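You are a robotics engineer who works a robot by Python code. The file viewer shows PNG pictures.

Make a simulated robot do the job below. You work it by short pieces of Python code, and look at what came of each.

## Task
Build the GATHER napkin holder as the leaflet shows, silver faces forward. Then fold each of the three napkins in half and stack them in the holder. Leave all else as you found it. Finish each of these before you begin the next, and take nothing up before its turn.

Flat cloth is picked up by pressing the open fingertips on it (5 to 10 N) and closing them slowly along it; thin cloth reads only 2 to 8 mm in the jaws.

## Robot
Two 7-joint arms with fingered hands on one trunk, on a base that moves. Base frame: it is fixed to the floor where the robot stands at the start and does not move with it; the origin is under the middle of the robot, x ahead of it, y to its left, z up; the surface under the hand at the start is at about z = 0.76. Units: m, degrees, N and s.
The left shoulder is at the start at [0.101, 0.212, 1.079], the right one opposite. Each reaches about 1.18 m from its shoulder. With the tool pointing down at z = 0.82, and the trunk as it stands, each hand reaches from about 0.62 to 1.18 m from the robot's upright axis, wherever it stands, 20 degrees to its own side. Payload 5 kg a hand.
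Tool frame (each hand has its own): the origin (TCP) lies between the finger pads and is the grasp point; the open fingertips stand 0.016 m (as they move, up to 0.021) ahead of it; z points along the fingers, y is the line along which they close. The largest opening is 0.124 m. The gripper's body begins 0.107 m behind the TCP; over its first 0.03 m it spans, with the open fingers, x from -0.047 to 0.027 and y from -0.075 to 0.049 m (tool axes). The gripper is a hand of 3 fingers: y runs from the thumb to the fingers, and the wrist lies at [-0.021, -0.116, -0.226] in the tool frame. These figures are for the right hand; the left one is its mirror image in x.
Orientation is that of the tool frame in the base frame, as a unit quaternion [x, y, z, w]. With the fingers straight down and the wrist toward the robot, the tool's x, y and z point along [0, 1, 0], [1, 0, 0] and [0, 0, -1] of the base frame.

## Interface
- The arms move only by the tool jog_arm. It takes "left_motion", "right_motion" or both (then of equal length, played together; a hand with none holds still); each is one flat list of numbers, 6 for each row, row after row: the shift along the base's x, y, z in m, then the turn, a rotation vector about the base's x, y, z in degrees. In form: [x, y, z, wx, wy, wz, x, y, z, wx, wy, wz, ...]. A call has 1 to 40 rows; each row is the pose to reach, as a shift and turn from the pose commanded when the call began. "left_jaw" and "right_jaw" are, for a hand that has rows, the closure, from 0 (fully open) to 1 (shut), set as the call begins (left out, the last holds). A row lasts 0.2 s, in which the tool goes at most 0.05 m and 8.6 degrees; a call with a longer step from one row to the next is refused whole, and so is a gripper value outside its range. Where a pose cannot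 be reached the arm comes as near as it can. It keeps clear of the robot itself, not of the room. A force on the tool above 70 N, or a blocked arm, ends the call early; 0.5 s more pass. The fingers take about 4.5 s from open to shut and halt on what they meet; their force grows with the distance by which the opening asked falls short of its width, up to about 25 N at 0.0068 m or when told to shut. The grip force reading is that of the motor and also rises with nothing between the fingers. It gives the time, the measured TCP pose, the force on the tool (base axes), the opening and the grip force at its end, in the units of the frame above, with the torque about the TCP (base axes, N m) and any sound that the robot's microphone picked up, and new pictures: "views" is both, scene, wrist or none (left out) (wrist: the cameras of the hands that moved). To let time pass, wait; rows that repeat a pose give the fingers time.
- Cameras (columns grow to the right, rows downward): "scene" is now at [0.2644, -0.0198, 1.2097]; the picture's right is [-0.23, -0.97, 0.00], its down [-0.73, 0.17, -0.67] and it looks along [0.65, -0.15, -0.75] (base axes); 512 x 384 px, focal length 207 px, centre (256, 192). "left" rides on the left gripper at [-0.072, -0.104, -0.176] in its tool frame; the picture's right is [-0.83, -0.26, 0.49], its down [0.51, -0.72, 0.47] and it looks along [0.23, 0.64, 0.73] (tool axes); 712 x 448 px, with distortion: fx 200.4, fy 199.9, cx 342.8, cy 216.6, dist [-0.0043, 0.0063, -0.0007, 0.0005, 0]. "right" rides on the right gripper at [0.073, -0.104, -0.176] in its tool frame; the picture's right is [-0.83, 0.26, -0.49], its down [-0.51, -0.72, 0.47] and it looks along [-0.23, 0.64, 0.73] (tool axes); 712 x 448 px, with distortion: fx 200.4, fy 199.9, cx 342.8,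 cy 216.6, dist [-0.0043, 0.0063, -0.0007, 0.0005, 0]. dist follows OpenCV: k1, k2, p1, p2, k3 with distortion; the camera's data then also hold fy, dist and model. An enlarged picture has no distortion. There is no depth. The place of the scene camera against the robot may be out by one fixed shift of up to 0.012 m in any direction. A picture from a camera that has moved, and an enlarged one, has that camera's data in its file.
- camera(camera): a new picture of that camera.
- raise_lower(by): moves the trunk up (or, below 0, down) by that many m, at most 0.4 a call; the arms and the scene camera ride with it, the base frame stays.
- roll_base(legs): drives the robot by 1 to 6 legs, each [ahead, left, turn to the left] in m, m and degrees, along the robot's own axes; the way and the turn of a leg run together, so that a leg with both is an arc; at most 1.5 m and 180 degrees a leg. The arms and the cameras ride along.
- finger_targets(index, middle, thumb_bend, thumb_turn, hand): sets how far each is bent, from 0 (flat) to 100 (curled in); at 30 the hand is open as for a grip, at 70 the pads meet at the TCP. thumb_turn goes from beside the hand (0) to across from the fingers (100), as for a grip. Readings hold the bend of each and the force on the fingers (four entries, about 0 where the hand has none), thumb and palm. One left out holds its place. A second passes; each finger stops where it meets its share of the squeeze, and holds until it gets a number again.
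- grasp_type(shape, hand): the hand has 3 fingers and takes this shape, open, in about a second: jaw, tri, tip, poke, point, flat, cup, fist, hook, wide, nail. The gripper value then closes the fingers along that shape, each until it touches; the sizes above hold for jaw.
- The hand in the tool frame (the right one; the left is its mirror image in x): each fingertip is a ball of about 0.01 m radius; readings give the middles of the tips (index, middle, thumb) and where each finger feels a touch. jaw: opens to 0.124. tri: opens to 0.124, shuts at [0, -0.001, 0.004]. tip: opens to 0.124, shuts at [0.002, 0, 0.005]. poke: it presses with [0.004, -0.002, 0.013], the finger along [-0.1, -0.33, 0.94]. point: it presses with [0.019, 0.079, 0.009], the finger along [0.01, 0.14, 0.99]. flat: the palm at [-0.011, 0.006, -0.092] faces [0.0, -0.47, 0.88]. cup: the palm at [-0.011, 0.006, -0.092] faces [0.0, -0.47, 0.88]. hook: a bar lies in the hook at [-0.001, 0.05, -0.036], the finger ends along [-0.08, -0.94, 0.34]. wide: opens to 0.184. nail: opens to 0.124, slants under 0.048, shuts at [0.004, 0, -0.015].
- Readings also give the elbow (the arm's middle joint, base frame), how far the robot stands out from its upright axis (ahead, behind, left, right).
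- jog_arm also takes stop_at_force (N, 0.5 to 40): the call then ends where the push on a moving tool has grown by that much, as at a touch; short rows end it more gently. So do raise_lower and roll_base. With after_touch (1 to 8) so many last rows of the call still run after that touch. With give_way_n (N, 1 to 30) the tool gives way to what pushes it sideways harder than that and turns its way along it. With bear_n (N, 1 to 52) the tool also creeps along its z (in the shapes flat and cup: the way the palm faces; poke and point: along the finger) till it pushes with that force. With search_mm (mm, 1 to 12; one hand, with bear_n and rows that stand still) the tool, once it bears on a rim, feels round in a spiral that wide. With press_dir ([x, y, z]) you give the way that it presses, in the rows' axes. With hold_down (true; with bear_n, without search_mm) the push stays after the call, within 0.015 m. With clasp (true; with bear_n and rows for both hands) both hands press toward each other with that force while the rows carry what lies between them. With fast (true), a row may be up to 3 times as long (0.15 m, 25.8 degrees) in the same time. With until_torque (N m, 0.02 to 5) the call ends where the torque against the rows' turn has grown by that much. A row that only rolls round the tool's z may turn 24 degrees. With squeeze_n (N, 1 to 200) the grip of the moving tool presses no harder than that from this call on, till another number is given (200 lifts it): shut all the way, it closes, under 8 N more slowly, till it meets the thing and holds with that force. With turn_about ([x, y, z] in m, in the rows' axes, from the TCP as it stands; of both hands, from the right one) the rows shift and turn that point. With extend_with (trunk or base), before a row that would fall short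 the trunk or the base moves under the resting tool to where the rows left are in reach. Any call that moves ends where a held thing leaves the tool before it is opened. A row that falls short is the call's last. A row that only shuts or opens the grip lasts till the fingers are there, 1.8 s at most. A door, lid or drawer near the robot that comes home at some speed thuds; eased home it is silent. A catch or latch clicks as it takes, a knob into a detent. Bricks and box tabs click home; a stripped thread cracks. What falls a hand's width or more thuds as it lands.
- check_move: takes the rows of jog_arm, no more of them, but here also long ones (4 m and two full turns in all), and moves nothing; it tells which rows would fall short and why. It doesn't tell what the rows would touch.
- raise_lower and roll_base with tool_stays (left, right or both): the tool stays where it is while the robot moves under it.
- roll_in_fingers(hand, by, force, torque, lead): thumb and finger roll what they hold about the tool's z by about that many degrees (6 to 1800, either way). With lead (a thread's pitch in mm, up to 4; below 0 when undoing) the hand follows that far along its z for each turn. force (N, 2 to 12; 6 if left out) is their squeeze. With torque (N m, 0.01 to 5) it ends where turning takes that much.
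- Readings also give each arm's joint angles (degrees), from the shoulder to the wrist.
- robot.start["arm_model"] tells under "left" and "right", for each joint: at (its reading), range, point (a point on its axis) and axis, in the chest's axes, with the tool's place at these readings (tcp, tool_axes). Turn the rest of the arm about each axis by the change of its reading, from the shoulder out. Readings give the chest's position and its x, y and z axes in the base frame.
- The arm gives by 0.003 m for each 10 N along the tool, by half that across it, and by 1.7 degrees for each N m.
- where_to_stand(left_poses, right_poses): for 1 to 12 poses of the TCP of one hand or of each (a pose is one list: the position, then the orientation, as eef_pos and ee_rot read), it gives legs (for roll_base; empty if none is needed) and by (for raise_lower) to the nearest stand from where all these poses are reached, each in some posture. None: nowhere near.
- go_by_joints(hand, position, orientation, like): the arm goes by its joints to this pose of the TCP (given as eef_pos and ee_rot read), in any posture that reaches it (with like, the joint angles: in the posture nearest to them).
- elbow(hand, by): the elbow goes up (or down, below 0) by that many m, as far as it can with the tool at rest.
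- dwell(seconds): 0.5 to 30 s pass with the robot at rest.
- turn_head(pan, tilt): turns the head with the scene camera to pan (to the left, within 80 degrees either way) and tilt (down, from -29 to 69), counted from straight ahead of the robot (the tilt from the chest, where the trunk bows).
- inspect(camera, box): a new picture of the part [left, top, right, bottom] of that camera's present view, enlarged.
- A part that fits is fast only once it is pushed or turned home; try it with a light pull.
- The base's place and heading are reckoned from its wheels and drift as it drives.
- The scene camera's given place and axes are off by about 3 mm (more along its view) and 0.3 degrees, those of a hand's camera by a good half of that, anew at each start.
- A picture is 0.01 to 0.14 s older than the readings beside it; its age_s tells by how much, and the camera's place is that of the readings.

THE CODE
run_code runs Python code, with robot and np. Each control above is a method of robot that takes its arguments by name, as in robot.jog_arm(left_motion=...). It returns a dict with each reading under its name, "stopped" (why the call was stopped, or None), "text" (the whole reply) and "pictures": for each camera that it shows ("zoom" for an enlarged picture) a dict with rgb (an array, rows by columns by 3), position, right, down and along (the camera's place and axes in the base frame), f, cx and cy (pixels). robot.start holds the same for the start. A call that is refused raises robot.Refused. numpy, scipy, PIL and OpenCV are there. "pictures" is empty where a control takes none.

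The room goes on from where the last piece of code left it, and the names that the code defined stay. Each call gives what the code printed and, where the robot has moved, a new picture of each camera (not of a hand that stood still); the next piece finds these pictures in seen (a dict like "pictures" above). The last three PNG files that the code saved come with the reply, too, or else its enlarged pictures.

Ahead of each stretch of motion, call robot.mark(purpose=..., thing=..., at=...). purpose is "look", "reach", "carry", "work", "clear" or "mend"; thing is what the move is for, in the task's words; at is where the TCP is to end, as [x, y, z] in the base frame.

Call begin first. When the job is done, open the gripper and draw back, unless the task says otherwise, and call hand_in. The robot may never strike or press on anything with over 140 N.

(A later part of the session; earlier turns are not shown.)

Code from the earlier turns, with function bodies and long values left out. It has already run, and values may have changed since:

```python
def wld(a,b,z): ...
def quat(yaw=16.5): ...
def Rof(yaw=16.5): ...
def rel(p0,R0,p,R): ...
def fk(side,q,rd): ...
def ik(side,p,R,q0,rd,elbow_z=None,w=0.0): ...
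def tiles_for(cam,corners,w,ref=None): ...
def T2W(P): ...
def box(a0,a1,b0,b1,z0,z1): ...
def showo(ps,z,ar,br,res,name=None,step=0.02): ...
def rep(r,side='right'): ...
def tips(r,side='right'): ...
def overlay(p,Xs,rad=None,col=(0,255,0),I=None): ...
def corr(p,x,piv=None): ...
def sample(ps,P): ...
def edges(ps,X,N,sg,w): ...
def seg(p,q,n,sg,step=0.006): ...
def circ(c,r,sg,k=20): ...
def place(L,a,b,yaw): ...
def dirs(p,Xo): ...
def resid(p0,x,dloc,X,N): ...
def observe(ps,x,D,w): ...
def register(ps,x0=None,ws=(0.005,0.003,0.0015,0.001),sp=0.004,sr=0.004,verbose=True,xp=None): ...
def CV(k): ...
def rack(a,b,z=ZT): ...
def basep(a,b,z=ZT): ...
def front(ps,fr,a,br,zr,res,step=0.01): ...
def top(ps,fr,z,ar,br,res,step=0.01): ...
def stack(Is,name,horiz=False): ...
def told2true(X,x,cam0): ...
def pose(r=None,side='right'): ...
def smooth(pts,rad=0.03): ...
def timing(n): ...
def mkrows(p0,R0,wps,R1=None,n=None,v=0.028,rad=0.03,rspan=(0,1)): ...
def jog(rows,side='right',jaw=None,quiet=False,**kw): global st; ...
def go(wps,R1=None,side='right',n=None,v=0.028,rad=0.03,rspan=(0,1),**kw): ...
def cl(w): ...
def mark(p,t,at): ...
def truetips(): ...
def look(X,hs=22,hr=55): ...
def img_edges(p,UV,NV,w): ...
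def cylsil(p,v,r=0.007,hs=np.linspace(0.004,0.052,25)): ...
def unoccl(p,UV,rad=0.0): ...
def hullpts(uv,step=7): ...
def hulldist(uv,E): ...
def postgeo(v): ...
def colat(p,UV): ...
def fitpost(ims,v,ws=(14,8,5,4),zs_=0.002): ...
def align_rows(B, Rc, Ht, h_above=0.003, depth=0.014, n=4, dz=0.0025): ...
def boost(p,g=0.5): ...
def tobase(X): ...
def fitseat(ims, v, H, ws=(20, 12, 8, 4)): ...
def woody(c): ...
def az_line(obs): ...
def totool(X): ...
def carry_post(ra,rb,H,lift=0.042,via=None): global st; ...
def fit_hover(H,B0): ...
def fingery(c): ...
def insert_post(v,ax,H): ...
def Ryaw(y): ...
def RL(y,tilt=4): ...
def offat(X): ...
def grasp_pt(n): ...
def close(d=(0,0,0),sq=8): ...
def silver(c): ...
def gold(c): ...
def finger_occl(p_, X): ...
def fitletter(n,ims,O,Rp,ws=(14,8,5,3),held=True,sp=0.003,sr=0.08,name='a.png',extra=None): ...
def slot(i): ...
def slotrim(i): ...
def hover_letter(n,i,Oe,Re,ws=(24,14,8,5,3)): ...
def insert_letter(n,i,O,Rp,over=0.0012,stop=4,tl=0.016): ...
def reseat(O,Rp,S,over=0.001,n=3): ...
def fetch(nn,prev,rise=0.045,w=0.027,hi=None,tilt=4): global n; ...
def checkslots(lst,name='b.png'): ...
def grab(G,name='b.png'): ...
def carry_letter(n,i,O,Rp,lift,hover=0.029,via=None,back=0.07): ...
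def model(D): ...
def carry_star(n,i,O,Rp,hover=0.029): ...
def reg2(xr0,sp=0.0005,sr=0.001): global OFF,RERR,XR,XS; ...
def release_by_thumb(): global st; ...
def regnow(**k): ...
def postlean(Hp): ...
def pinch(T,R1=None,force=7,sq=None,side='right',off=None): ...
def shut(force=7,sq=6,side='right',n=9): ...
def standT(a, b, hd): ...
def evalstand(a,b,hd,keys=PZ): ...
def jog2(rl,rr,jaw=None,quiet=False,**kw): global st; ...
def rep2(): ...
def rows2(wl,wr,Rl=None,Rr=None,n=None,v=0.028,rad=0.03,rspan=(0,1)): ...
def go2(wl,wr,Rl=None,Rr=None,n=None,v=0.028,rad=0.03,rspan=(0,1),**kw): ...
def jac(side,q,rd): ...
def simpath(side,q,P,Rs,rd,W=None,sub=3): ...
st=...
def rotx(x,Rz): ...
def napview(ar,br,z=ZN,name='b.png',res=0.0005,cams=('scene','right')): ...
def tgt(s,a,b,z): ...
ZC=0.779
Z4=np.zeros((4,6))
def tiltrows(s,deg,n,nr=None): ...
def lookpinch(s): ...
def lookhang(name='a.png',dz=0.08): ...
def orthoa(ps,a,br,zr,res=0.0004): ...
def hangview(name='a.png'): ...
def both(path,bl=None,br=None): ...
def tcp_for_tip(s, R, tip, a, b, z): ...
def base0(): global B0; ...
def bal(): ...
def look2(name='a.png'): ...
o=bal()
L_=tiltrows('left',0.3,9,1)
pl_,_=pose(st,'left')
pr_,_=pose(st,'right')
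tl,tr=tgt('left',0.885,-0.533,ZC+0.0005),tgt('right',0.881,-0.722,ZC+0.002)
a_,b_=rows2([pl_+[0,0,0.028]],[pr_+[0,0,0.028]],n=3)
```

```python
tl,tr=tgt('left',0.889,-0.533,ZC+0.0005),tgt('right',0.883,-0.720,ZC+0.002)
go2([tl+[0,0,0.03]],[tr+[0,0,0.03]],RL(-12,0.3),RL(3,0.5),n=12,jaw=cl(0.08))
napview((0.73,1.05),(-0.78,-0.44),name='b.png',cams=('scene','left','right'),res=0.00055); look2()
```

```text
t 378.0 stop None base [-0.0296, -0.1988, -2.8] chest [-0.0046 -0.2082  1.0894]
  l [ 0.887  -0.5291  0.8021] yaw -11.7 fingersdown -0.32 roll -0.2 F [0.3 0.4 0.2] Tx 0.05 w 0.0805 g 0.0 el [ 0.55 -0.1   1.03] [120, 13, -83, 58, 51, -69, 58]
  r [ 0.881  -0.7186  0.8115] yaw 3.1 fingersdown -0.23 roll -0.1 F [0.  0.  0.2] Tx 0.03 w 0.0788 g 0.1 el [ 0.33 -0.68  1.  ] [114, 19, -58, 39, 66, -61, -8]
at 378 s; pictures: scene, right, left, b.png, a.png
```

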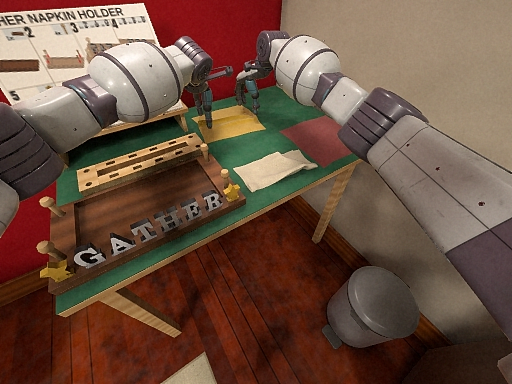

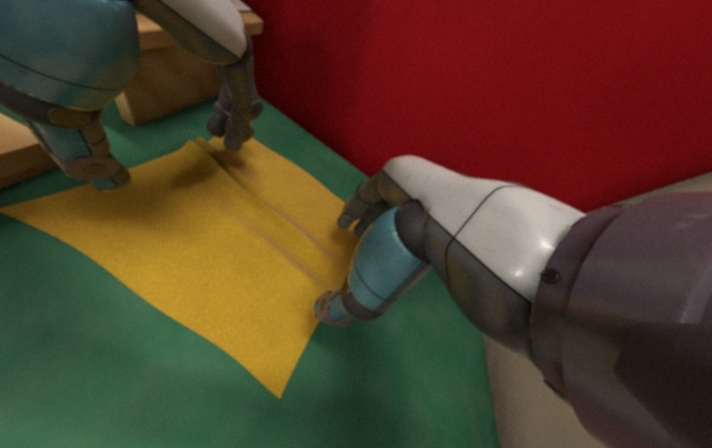

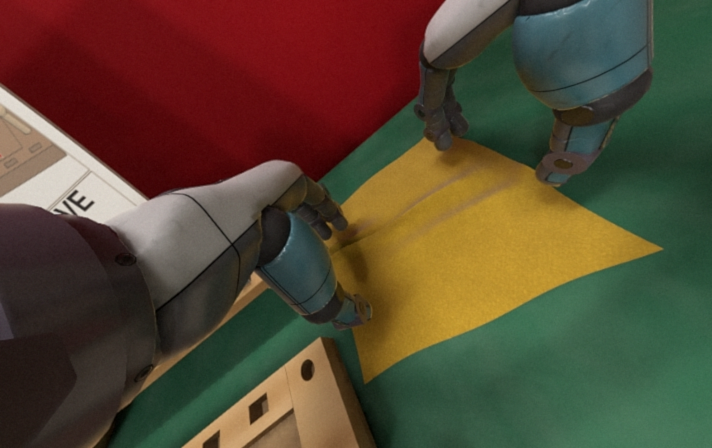

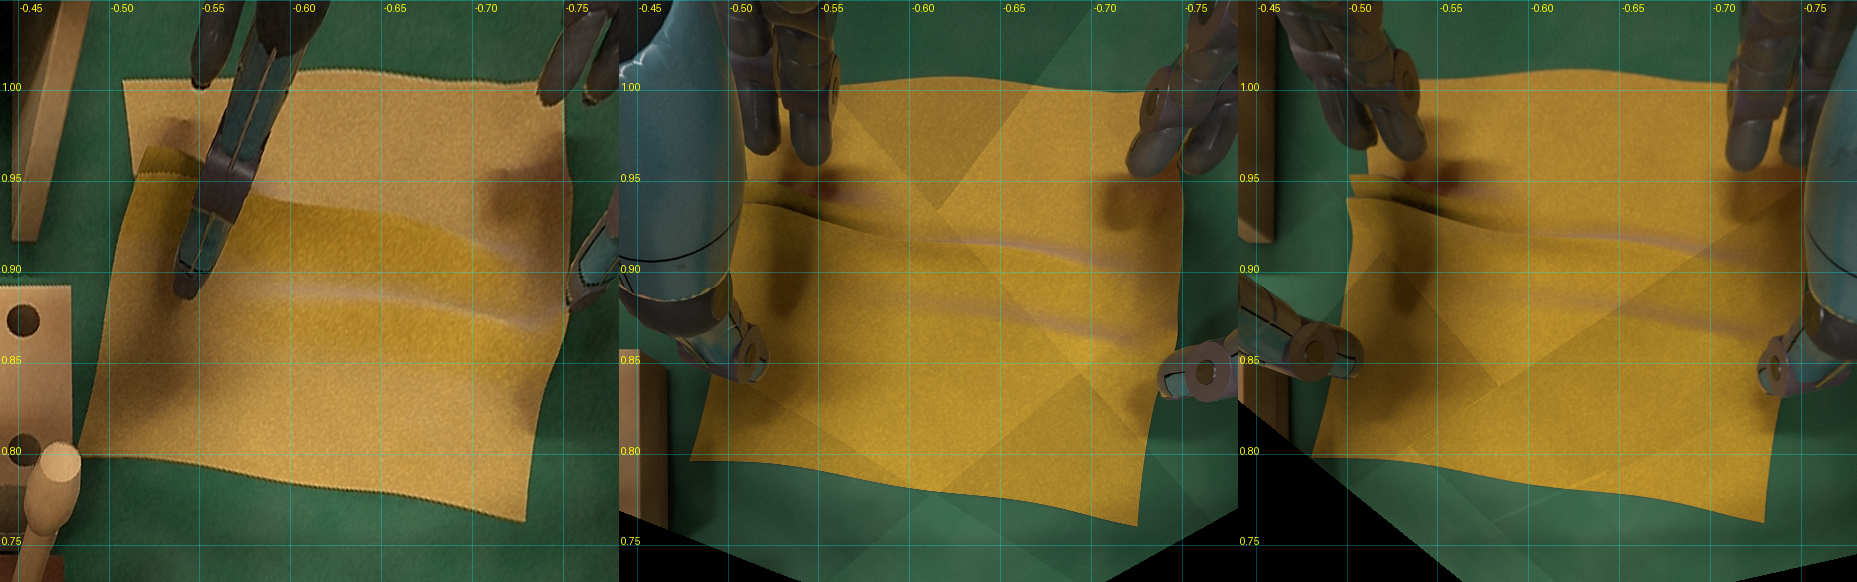

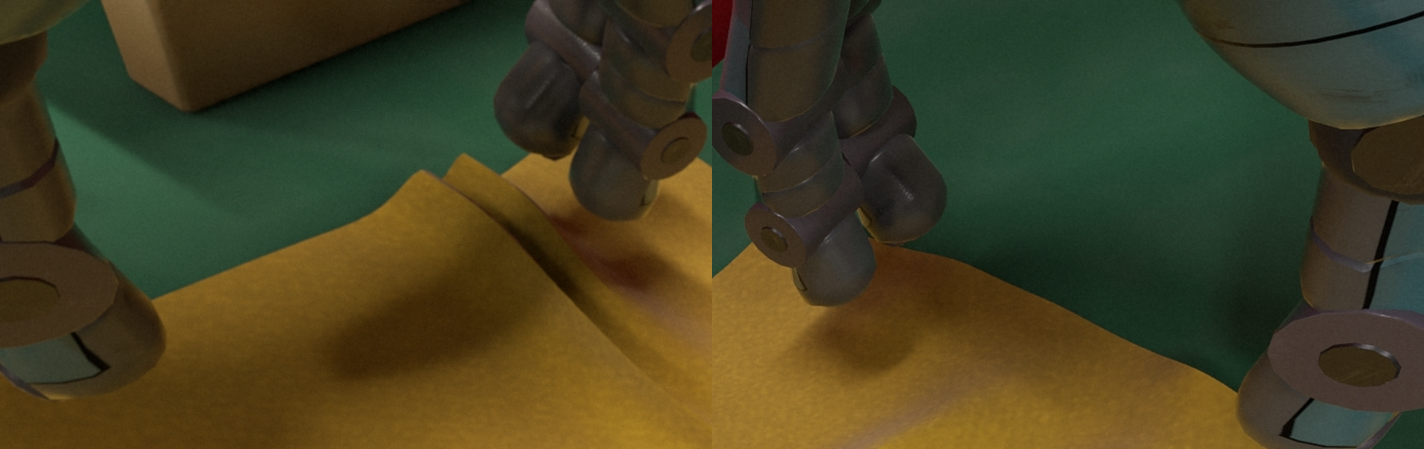

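```python
tl=tgt('left',0.911,-0.532,ZC-0.0005)
mark('reach','yellow napkin',tl)
go([tl+[0,0,0.026],tl],RL(-12,-0.1),side='left',n=8,rad=0.01,jaw=cl(0.054),quiet=True); rep2(); base0()
mark('work','yellow napkin',tl)
jog(Z4[:3],'left',bear_n=3,press_dir=[0,0,-1],quiet=True); rep2(); o=bal()
lookpinch('left')
```

```text
t 380.3 stop None base [-0.0296, -0.1988, -2.8] chest [-0.0046 -0.2083  1.0889]
  l [ 0.9077 -0.527   0.7712] yaw -12.4 fingersdown 0.16 roll 0.0 F [-0.1  0.8 -0.6] Tx -0.06 w 0.0553 g 0.0 el [ 0.55 -0.12  1.01] [119, 11, -84, 51, 52, -65, 54]
  r [ 0.881  -0.7185  0.8111] yaw 3.1 fingersdown -0.23 roll -0.1 F [ 0.1 -0.1  0. ] Tx 0.02 w 0.0788 g 0.0 el [ 0.33 -0.68  1.  ] [114, 19, -58, 39, 66, -61, -8]
t 381.2 stop None base [-0.0296, -0.1989, -2.8] chest [-0.005  -0.208   1.0889]
  l [ 0.9078 -0.5269  0.7701] yaw -12.4 fingersdown 0.16 roll 0.0 F [0.4 0.4 3.5] Tx -0.09 w 0.0555 g 0.1 el [ 0.54 -0.12  1.01] [119, 11, -84, 51, 52, -64, 54]
  r [ 0.8807 -0.7186  0.8118] yaw 3.1 fingersdown -0.23 roll -0.1 F [-0.  -0.1  0.2] Tx 0.02 w 0.0788 g 0.0 el [ 0.33 -0.68  1.  ] [114, 19, -58, 39, 66, -61, -8]
   left Fz 4.1 cop y mm 21 [[-0.0091, 0.0361, 0.0041], [0.0157, 0.0378, 0.0042], [-0.0001, -0.0381, 0.0031]] [0.0, 0.1, 0.0, 0.1, 0.2, 0.0] [0.03, 0.63, 1.53]
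   right Fz 0.2 cop y mm -38 [[0.0086, 0.0492, 0.0048], [-0.0164, 0.0494, 0.0043], [0.0005, -0.0508, 0.0029]] [0.0, 0.1, 0.0, 0.1, 0.0, 0.0] [-0.02, -0.1, 0.17]
at 381 s; pictures: scene, left, a.png
```

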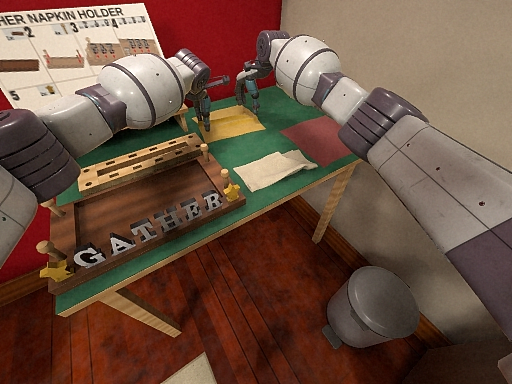

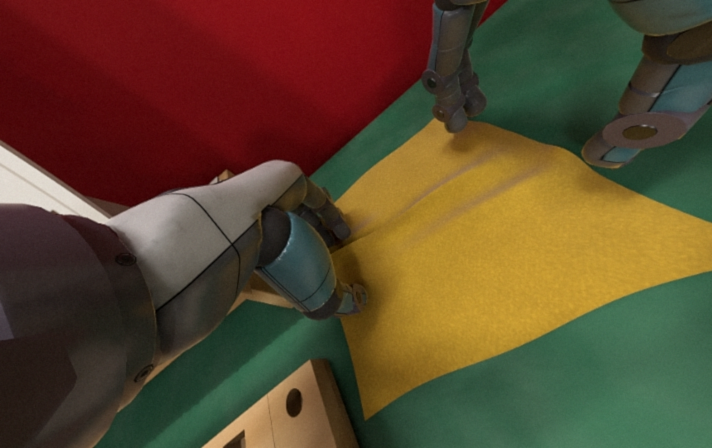

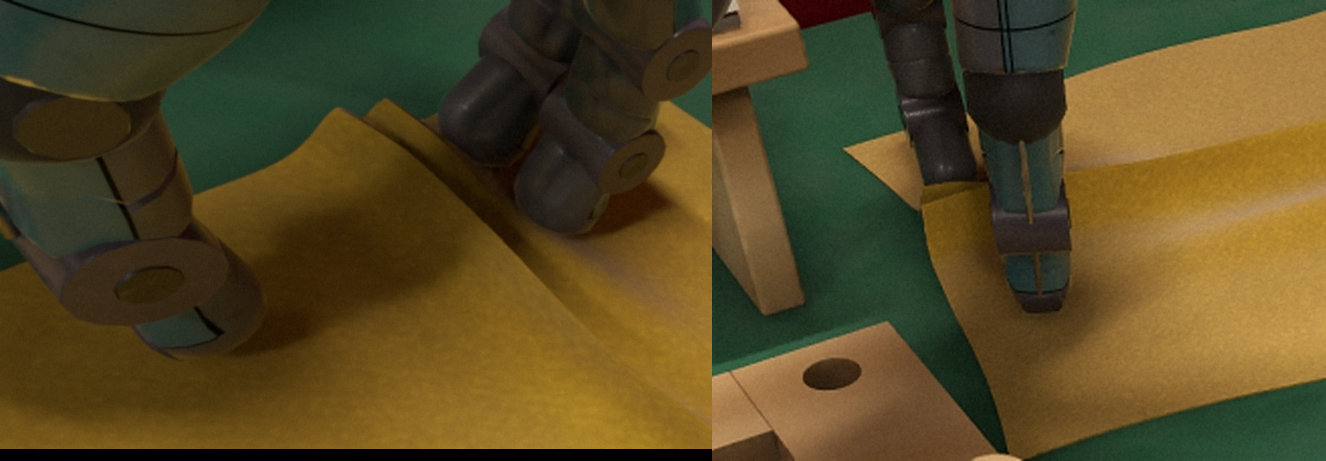

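```python
jog(tiltrows('left',0.2,10),'left',jaw=1.0,bear_n=3,press_dir=[0,0,-1],quiet=True); rep2(); bal()
lookpinch('left')
napview((0.73,1.05),(-0.78,-0.44),name='b.png',cams=('scene','left','right'),res=0.00055)
```

```text
t 386.2 stop None base [-0.0296, -0.1989, -2.8] chest [-0.0048 -0.2082  1.0889]
  l [ 0.9081 -0.5271  0.774 ] yaw -12.4 fingersdown 0.33 roll -0.2 F [ 0.8 -0.   2.9] Tx -0.01 w 0.0 g 25.2 el [ 0.55 -0.12  1.01] [119, 11, -84, 51, 52, -65, 54]
  r [ 0.8801 -0.7183  0.8117] yaw 3.1 fingersdown -0.23 roll -0.1 F [-0.  -0.1  0.2] Tx 0.03 w 0.0788 g 0.1 el [ 0.33 -0.68  0.99] [114, 19, -58, 40, 66, -61, -8]
   left Fz 3.5 cop y mm 3 [[-0.0124, 0.0047, 0.0058], [0.015, 0.0031, 0.0036], [-0.0003, -0.0108, 0.004]] [0.0, 0.0, 0.0, 0.1, 0.0, 0.1] None
   right Fz 0.2 cop y mm -56 [[0.0086, 0.0492, 0.0048], [-0.0164, 0.0494, 0.0043], [0.0005, -0.0508, 0.0029]] [0.0, 0.0, 0.0, 0.1, 0.1, 0.1] None
at 386 s; pictures: scene, left, a.png, b.png
```

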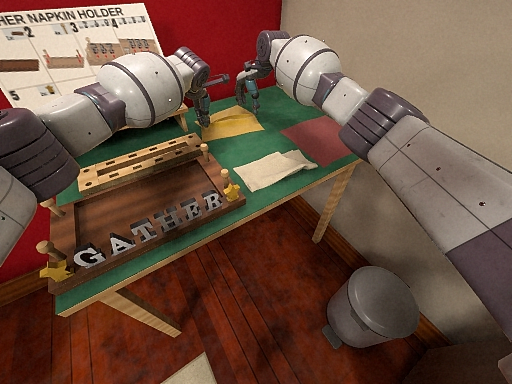

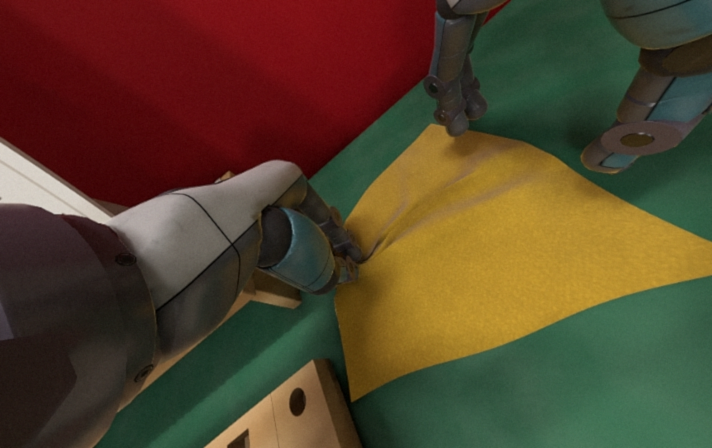

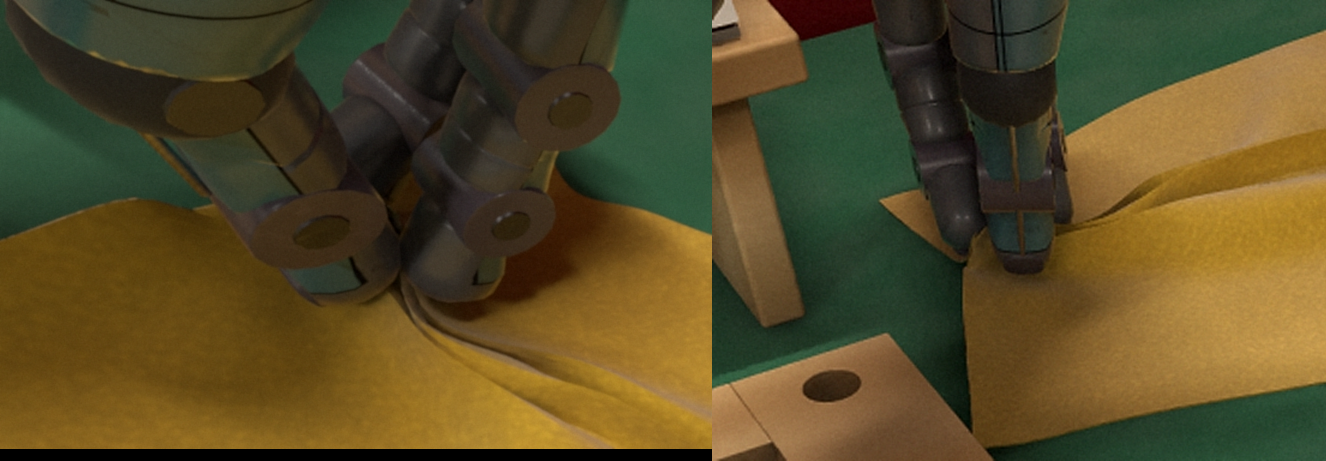

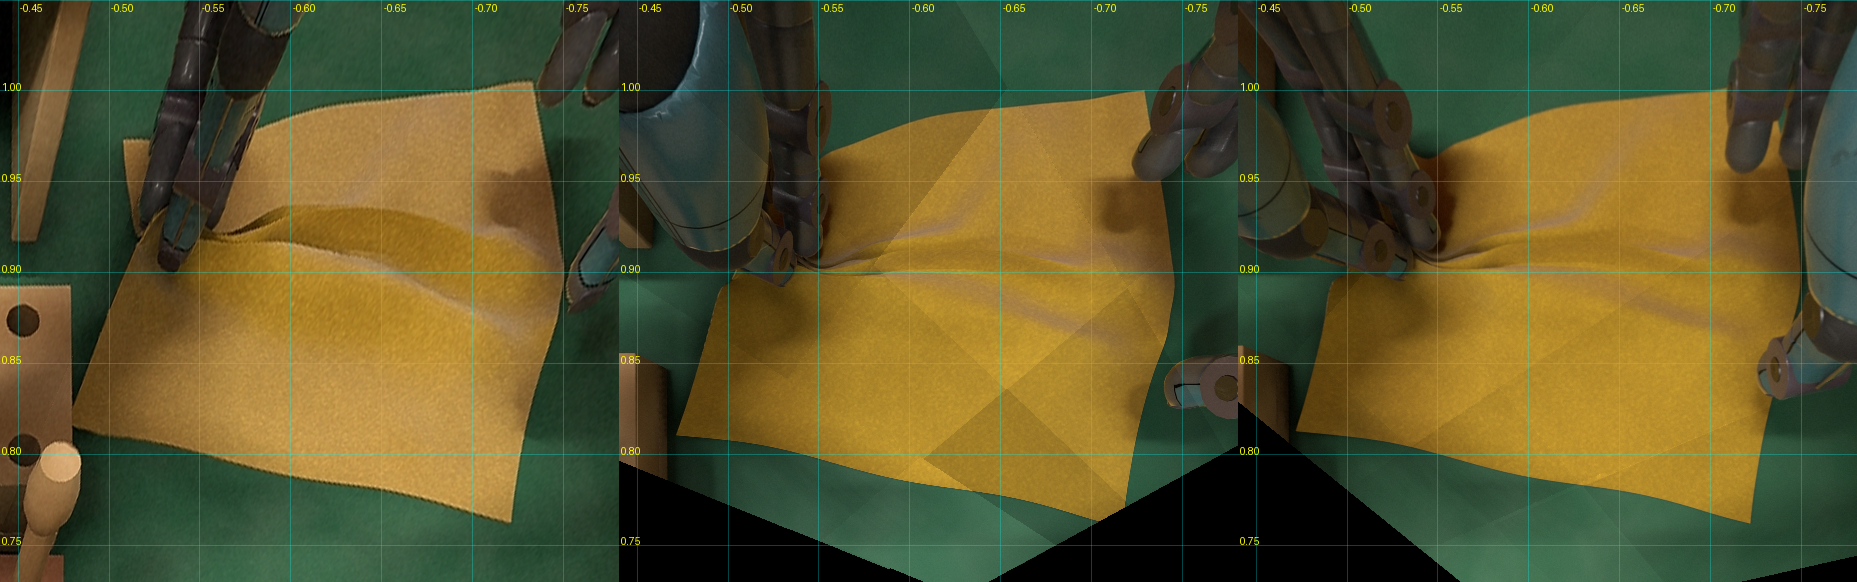

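```python
pl_,Ql_=pose(st,'left'); ydir=wld(1,-0.1,0)
n=11; u=np.minimum(np.arange(1,n+1)/10,1)
rows=np.c_[np.outer(0.022*u,ydir),np.outer(-0.3*u,Ql_.as_matrix()[:,0])]
mark('mend','yellow napkin',pl_+0.022*ydir)
jog(rows,'left',jaw=cl(0.06),bear_n=3,press_dir=[0,0,-1],quiet=True); rep2(); bal()
lookpinch('left')
napview((0.73,1.05),(-0.78,-0.44),name='b.png',cams=('scene','left','right'),res=0.00055)
```

```text
t 388.7 stop None base [-0.0296, -0.1989, -2.8] chest [-0.0052 -0.2081  1.0891]
  l [ 0.9286 -0.53    0.7702] yaw -12.4 fingersdown 0.17 roll -0.2 F [-2.8  0.7  3.6] Tx -0.06 w 0.0595 g 0.0 el [ 0.54 -0.14  1.01] [119, 8, -83, 44, 53, -62, 50]
  r [ 0.8798 -0.7181  0.8121] yaw 3.1 fingersdown -0.32 roll -0.1 F [-0.1 -0.2  0.3] Tx 0.03 w 0.0788 g 0.0 el [ 0.33 -0.68  0.99] [114, 19, -58, 40, 66, -61, -8]
   left Fz 4.2 cop y mm 13 [[-0.0088, 0.0391, 0.0046], [0.0151, 0.0387, 0.0046], [0.0002, -0.0417, 0.0041]] [0.0, 0.0, 0.1, 0.0, 0.1, 0.0] None
   right Fz 0.3 cop y mm -56 [[0.0086, 0.0492, 0.0048], [-0.0164, 0.0494, 0.0043], [0.0005, -0.0508, 0.0029]] [0.1, 0.1, 0.1, 0.1, 0.1, 0.0] None
at 389 s; pictures: scene, left, a.png, b.png
```

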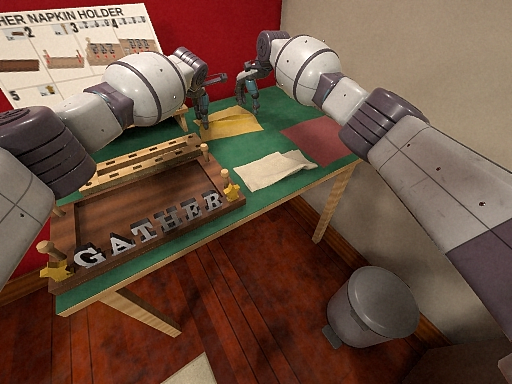

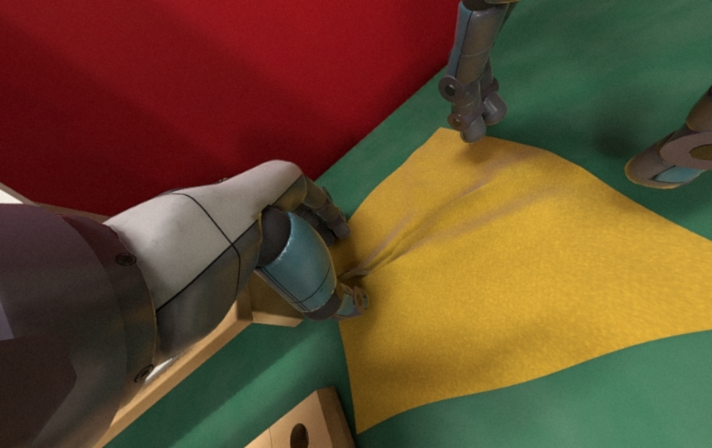

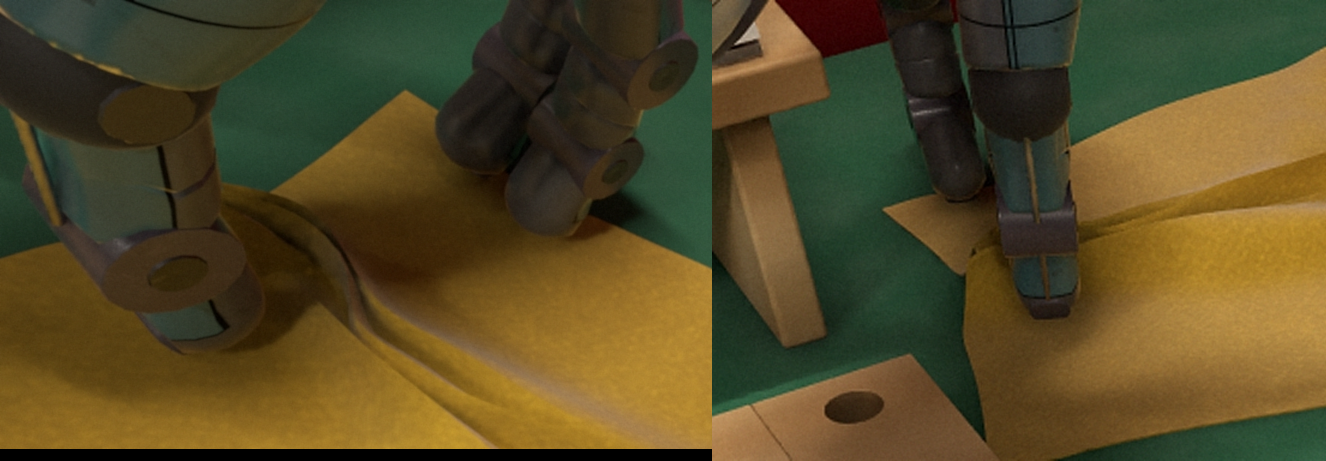

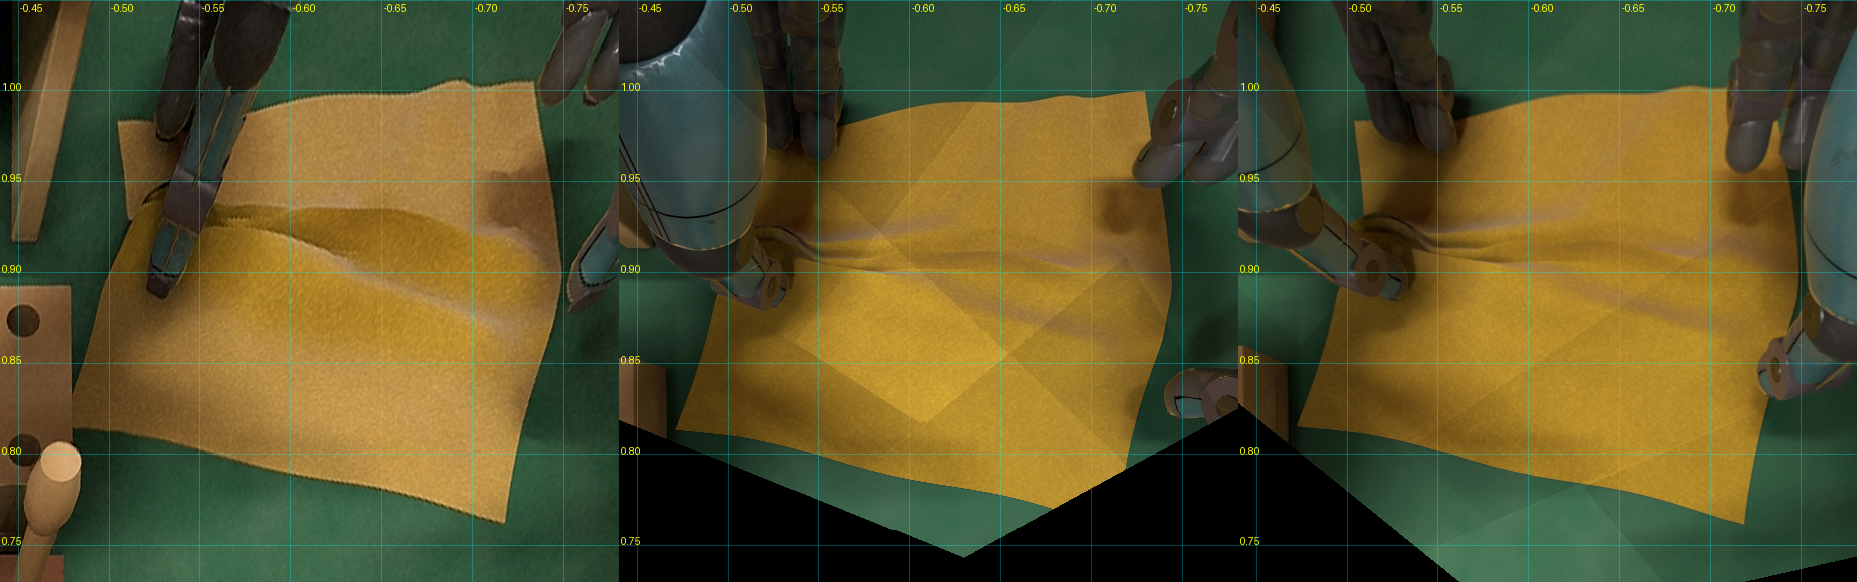

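```python
pl_,Ql_=pose(st,'left'); ydir=wld(1,0.0,0)
n=9; u=np.minimum(np.arange(1,n+1)/8,1)
rows=np.c_[np.outer(0.019*u,ydir),np.outer(-0.3*u,Ql_.as_matrix()[:,0])]
mark('mend','yellow napkin',pl_+0.019*ydir)
jog(rows,'left',jaw=cl(0.10),bear_n=3.5,press_dir=[0,0,-1],quiet=True); rep2(); bal()
lookpinch('left')
napview((0.73,1.05),(-0.78,-0.44),name='b.png',cams=('scene','left','right'),res=0.00055)
```

```text
t 391.0 stop None base [-0.0296, -0.1989, -2.8] chest [-0.0051 -0.2083  1.0891]
  l [ 0.9485 -0.5297  0.7696] yaw -12.5 fingersdown -0.49 roll 0.1 F [-0.6 -0.9  3.1] Tx -0.19 w 0.0975 g 0.0 el [ 0.53 -0.17  1.02] [119, 5, -82, 37, 53, -60, 46]
  r [ 0.8799 -0.7183  0.8119] yaw 3.1 fingersdown -0.23 roll -0.1 F [ 0.1 -0.1  0.2] Tx 0.04 w 0.0788 g 0.1 el [ 0.33 -0.68  0.99] [114, 19, -58, 40, 66, -61, -8]
   left Fz 3.7 cop y mm 53 [[-0.0093, 0.059, 0.0045], [0.0142, 0.058, 0.005], [-0.0003, -0.0604, 0.0032]] [0.0, 0.0, 0.1, 0.1, 0.0, 0.0] None
   right Fz 0.2 cop y mm -89 [[0.0086, 0.0492, 0.0048], [-0.0164, 0.0494, 0.0043], [0.0005, -0.0508, 0.0029]] [0.0, 0.0, 0.0, 0.0, 0.0, 0.1] None
at 391 s; pictures: scene, left, a.png, b.png
```

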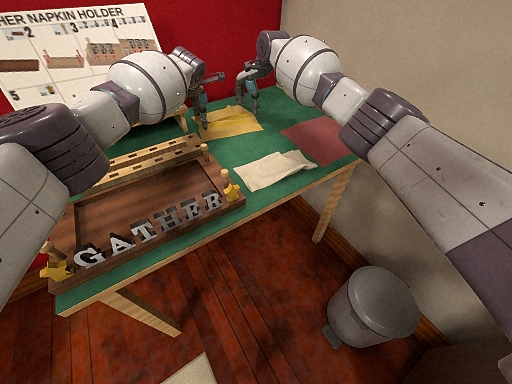

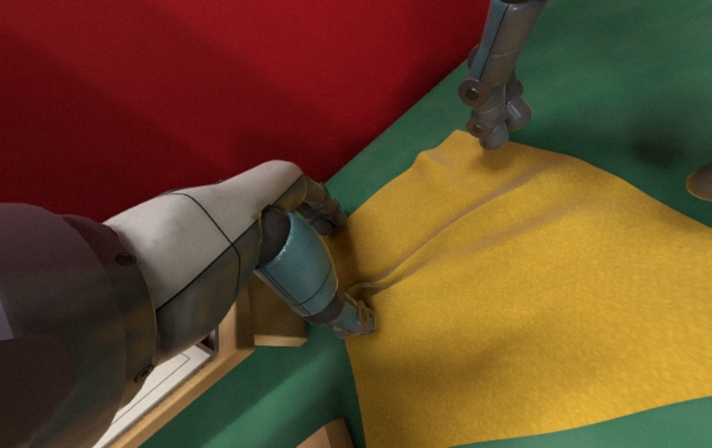

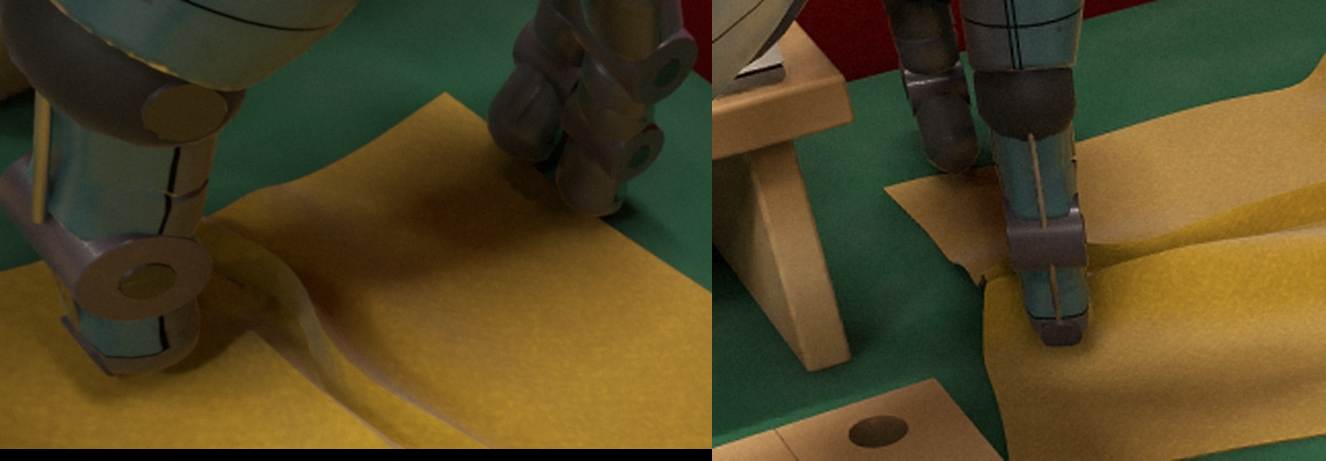

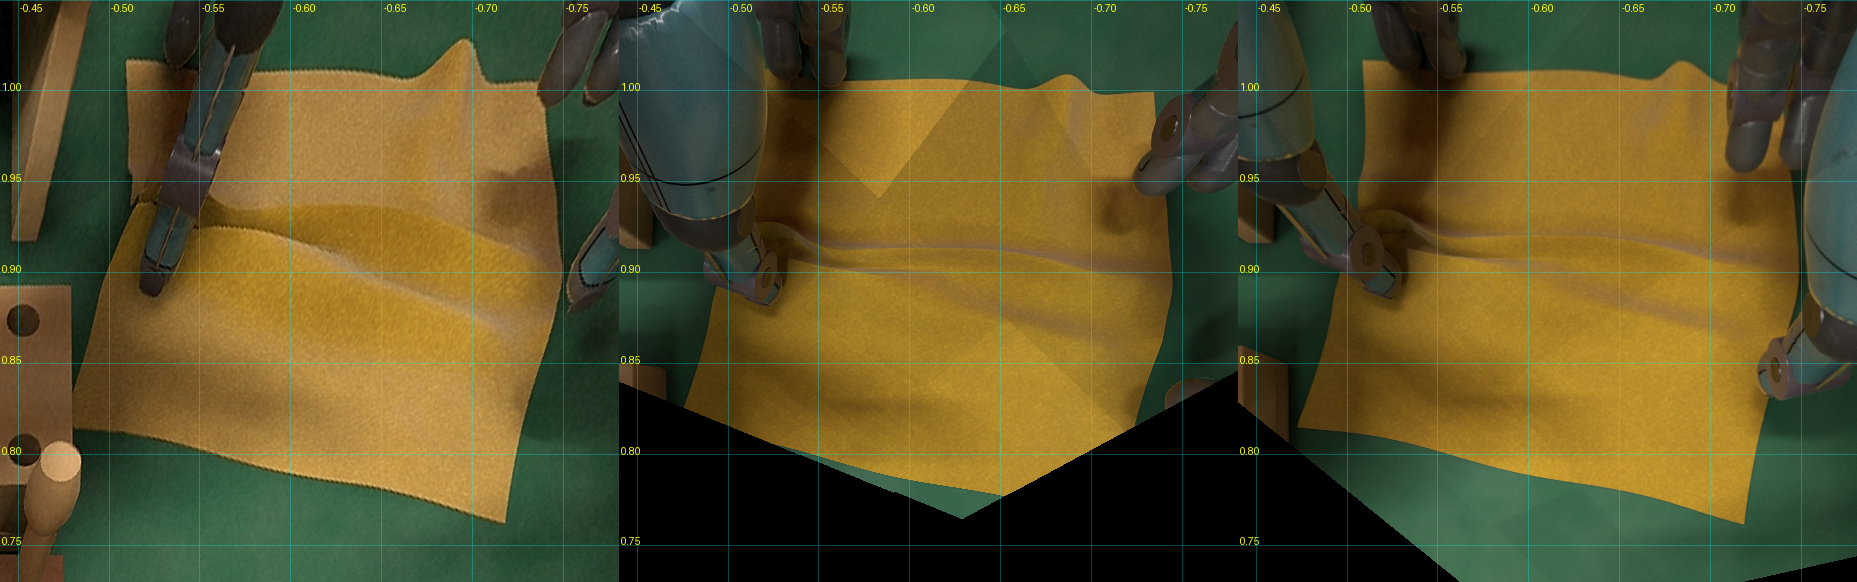

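```python
pl_,Ql_=pose(st,'left')
tl=tgt('left',0.912,-0.534,ZC-0.001)
mark('reach','yellow napkin',tl)
go([pl_+[0,0,0.018]],None,side='left',n=2,quiet=True)
go([tl+[0,0,0.022],tl+[0,0,0.02],tl],RL(-8,-0.1),side='left',n=12,rad=0.008,jaw=cl(0.036),quiet=True); rep2(); base0()
lookpinch('left')
```

```text
t 394.7 stop None base [-0.0296, -0.1989, -2.8] chest [-0.0049 -0.2083  1.0902]
  l [ 0.9092 -0.5294  0.771 ] yaw -8.2 fingersdown -0.32 roll -0.0 F [0.5 0.6 0. ] Tx 0.06 w 0.036 g 0.0 el [ 0.54 -0.13  1.01] [118, 10, -83, 50, 49, -67, 58]
  r [ 0.8803 -0.7183  0.8115] yaw 3.1 fingersdown -0.23 roll -0.1 F [-0.2  0.1  0.2] Tx -0.01 w 0.0788 g 0.1 el [ 0.33 -0.68  1.  ] [114, 19, -58, 39, 66, -61, -8]
at 395 s; pictures: scene, left, a.png
```

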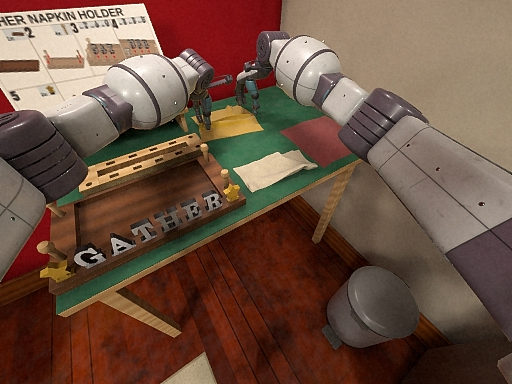

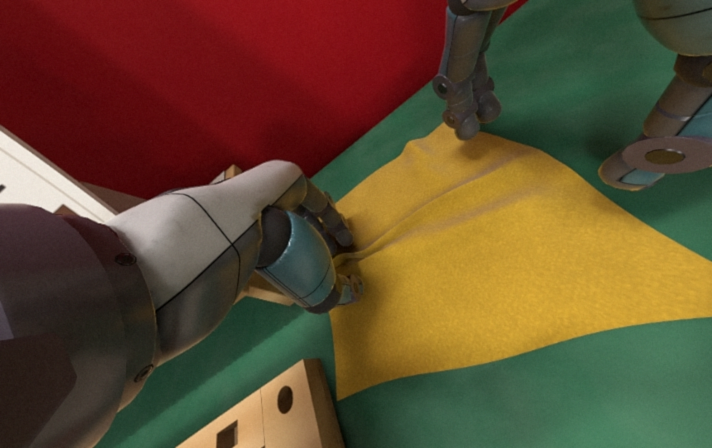

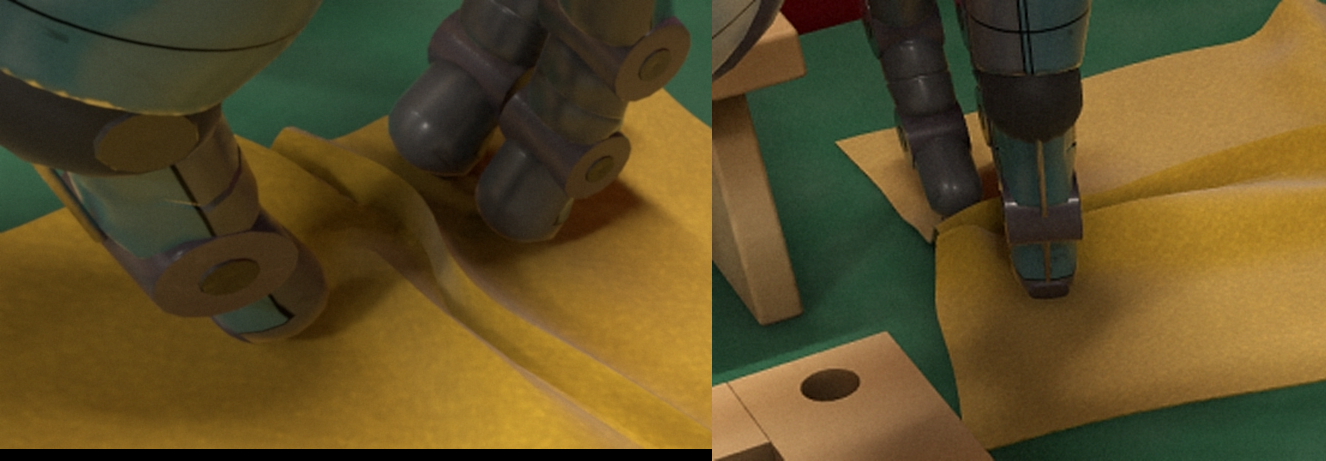

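```python
mark('work','yellow napkin',tl+[0,0,0.03])
jog(tiltrows('left',0.3,7),'left',jaw=1.0,squeeze_n=10,bear_n=1.5,press_dir=[0,0,-1],quiet=True); rep2(); bal()
pl_,_=pose(st,'left')
go([pl_+[0,0,0.03]],None,side='left',n=4,quiet=True); rep2()
lookpinch('left')
napview((0.73,1.05),(-0.78,-0.44),name='b.png',cams=('scene','left','right'),res=0.00055)
```

```text
t 398.0 stop None base [-0.0296, -0.1989, -2.8] chest [-0.0049 -0.2083  1.0903]
  l [ 0.9097 -0.5295  0.7722] yaw -7.7 fingersdown -0.01 roll 0.2 F [ 0.9 -0.1  1.5] Tx 0.03 w 0.0 g 10.5 el [ 0.54 -0.13  1.01] [118, 9, -83, 49, 49, -67, 58]
  r [ 0.8803 -0.7182  0.8116] yaw 3.1 fingersdown -0.23 roll -0.1 F [-0.1  0.   0.2] Tx 0.01 w 0.0788 g 0.1 el [ 0.33 -0.68  1.  ] [114, 19, -58, 39, 66, -61, -8]
   left Fz 1.5 cop y mm -19 [[-0.0083, 0.0045, 0.0048], [0.0161, 0.0019, 0.0044], [0.0009, -0.0125, 0.004]] [0.0, 0.0, 0.0, 0.0, 0.0, 0.0] None
   right Fz 0.0 cop y mm -13 [[0.0086, 0.0492, 0.0048], [-0.0164, 0.0494, 0.0043], [0.0005, -0.0508, 0.0029]] [0.0, 0.0, 0.0, 0.1, 0.0, 0.1] None
t 399.2 stop None base [-0.0296, -0.1989, -2.8] chest [-0.005  -0.2083  1.0903]
  l [ 0.9092 -0.5296  0.8011] yaw -7.7 fingersdown -0.01 roll 0.2 F [ 0.2  0.6 -0.2] Tx 0.01 w 0.0 g 10.0 el [ 0.54 -0.13  1.03] [120, 9, -82, 50, 50, -69, 57]
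  r [ 0.8801 -0.7183  0.8116] yaw 3.1 fingersdown -0.23 roll -0.1 F [-0.2 -0.   0.2] Tx -0.03 w 0.0788 g 0.1 el [ 0.33 -0.68  1.  ] [114, 19, -58, 39, 66, -61, -8]
at 399 s; pictures: scene, left, a.png, b.png
```

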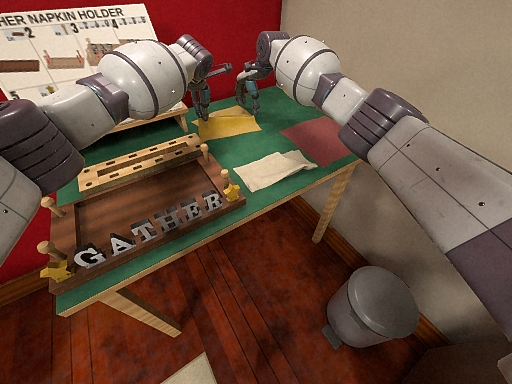

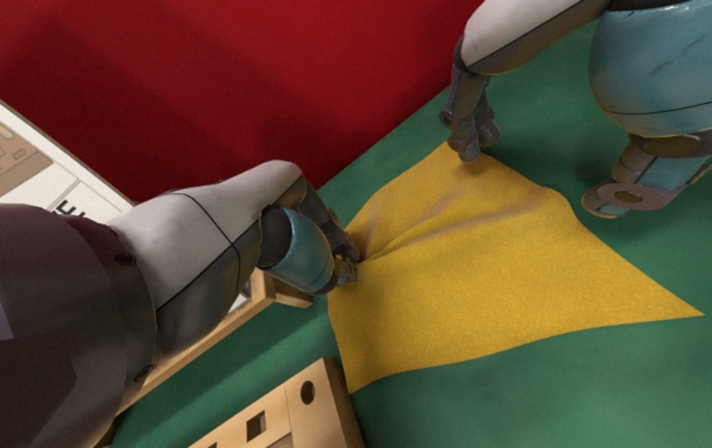

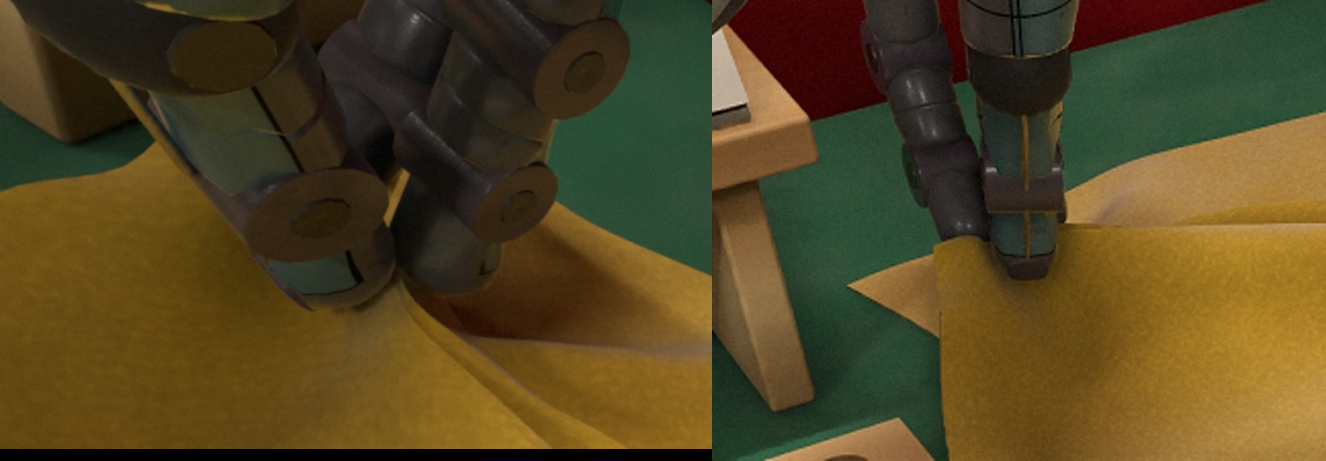

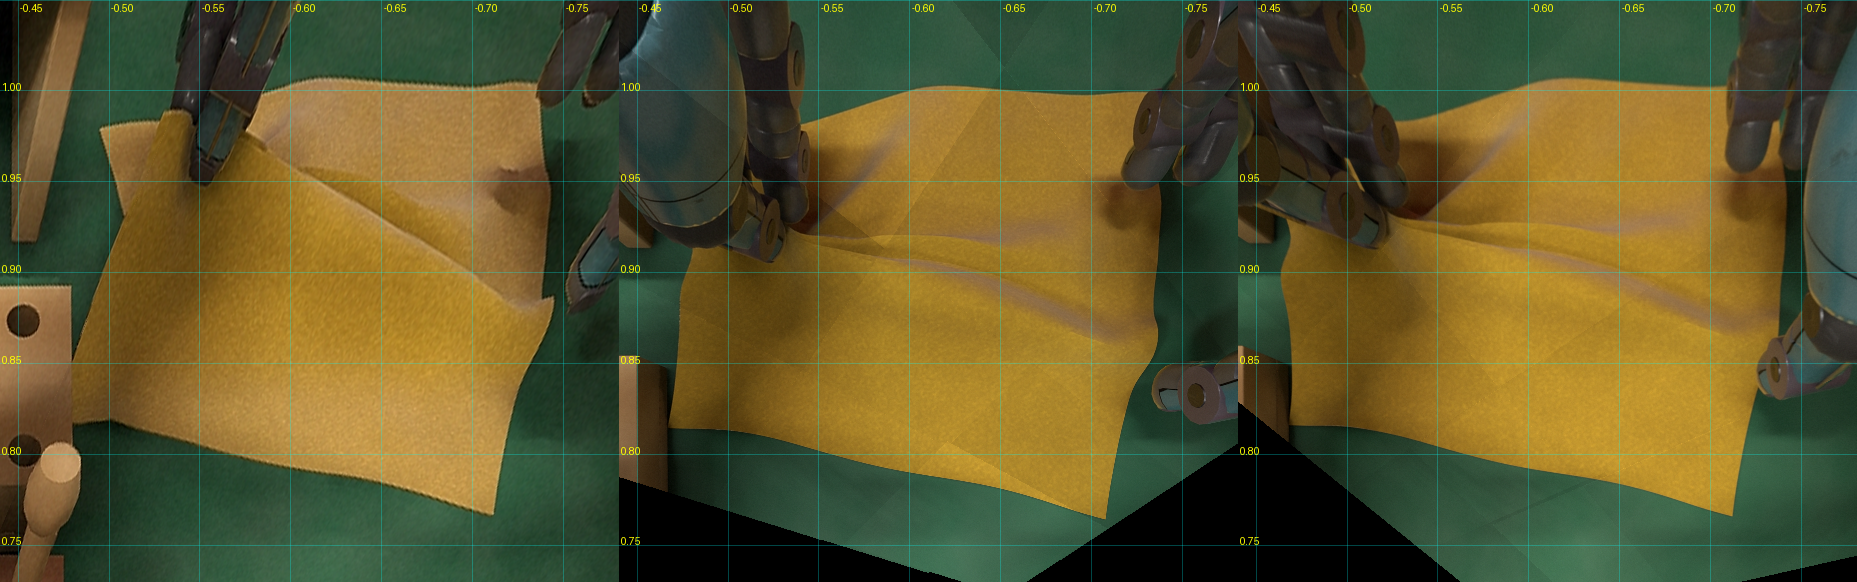

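```python
tr=tgt('right',0.875,-0.702,ZC+0.0015)
mark('reach','yellow napkin',tr)
go([tr+[0,0,0.025],tr],RL(6,0.2),side='right',n=8,rad=0.01,jaw=cl(0.05),quiet=True); rep2(); base0()
mark('work','yellow napkin',tr)
jog(Z4[:3],'right',bear_n=2.5,press_dir=[0,0,-1],quiet=True); rep2(); o=bal()
lookpinch('right')
```

```text
t 401.1 stop None base [-0.0296, -0.1989, -2.8] chest [-0.0048 -0.2084  1.0902]
  l [ 0.9093 -0.5299  0.8013] yaw -7.7 fingersdown 0.15 roll 0.2 F [0.1 0.7 0. ] Tx 0.01 w 0.0 g 10.1 el [ 0.54 -0.13  1.03] [120, 9, -82, 50, 50, -69, 57]
  r [ 0.8727 -0.7006  0.7816] yaw 5.7 fingersdown -0.38 roll -0.2 F [-0.2  0.1  0.4] Tx 0.0 w 0.0503 g 0.1 el [ 0.32 -0.69  0.97] [111, 20, -58, 44, 65, -60, -8]
t 402.1 stop None base [-0.0296, -0.1989, -2.8] chest [-0.005  -0.2083  1.0903]
  l [ 0.9092 -0.5298  0.8016] yaw -7.7 fingersdown -0.01 roll 0.2 F [0.2 0.6 0.1] Tx 0.02 w 0.0 g 10.5 el [ 0.54 -0.13  1.03] [120, 9, -82, 50, 50, -69, 57]
  r [ 0.8723 -0.7006  0.7793] yaw 5.7 fingersdown -0.48 roll -0.1 F [ 0.1 -0.2  2.1] Tx 0.09 w 0.0503 g 0.0 el [ 0.32 -0.69  0.97] [111, 20, -58, 44, 65, -59, -9]
   left Fz 0.1 cop y mm -30 [[-0.0083, 0.0045, 0.0048], [0.0161, 0.0019, 0.0044], [0.0009, -0.0125, 0.004]] [0.0, 0.0, 0.0, 0.1, 0.0, 0.0] [-0.05, 0.6, 0.05]
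   right Fz 1.7 cop y mm -56 [[0.0087, 0.0348, 0.0054], [-0.0159, 0.0338, 0.0032], [-0.0009, -0.0355, 0.0032]] [0.0, 0.0, 0.0, 0.0, 0.8, 0.1] [0.02, -0.15, 0.73]
at 402 s; pictures: scene, right, a.png
```

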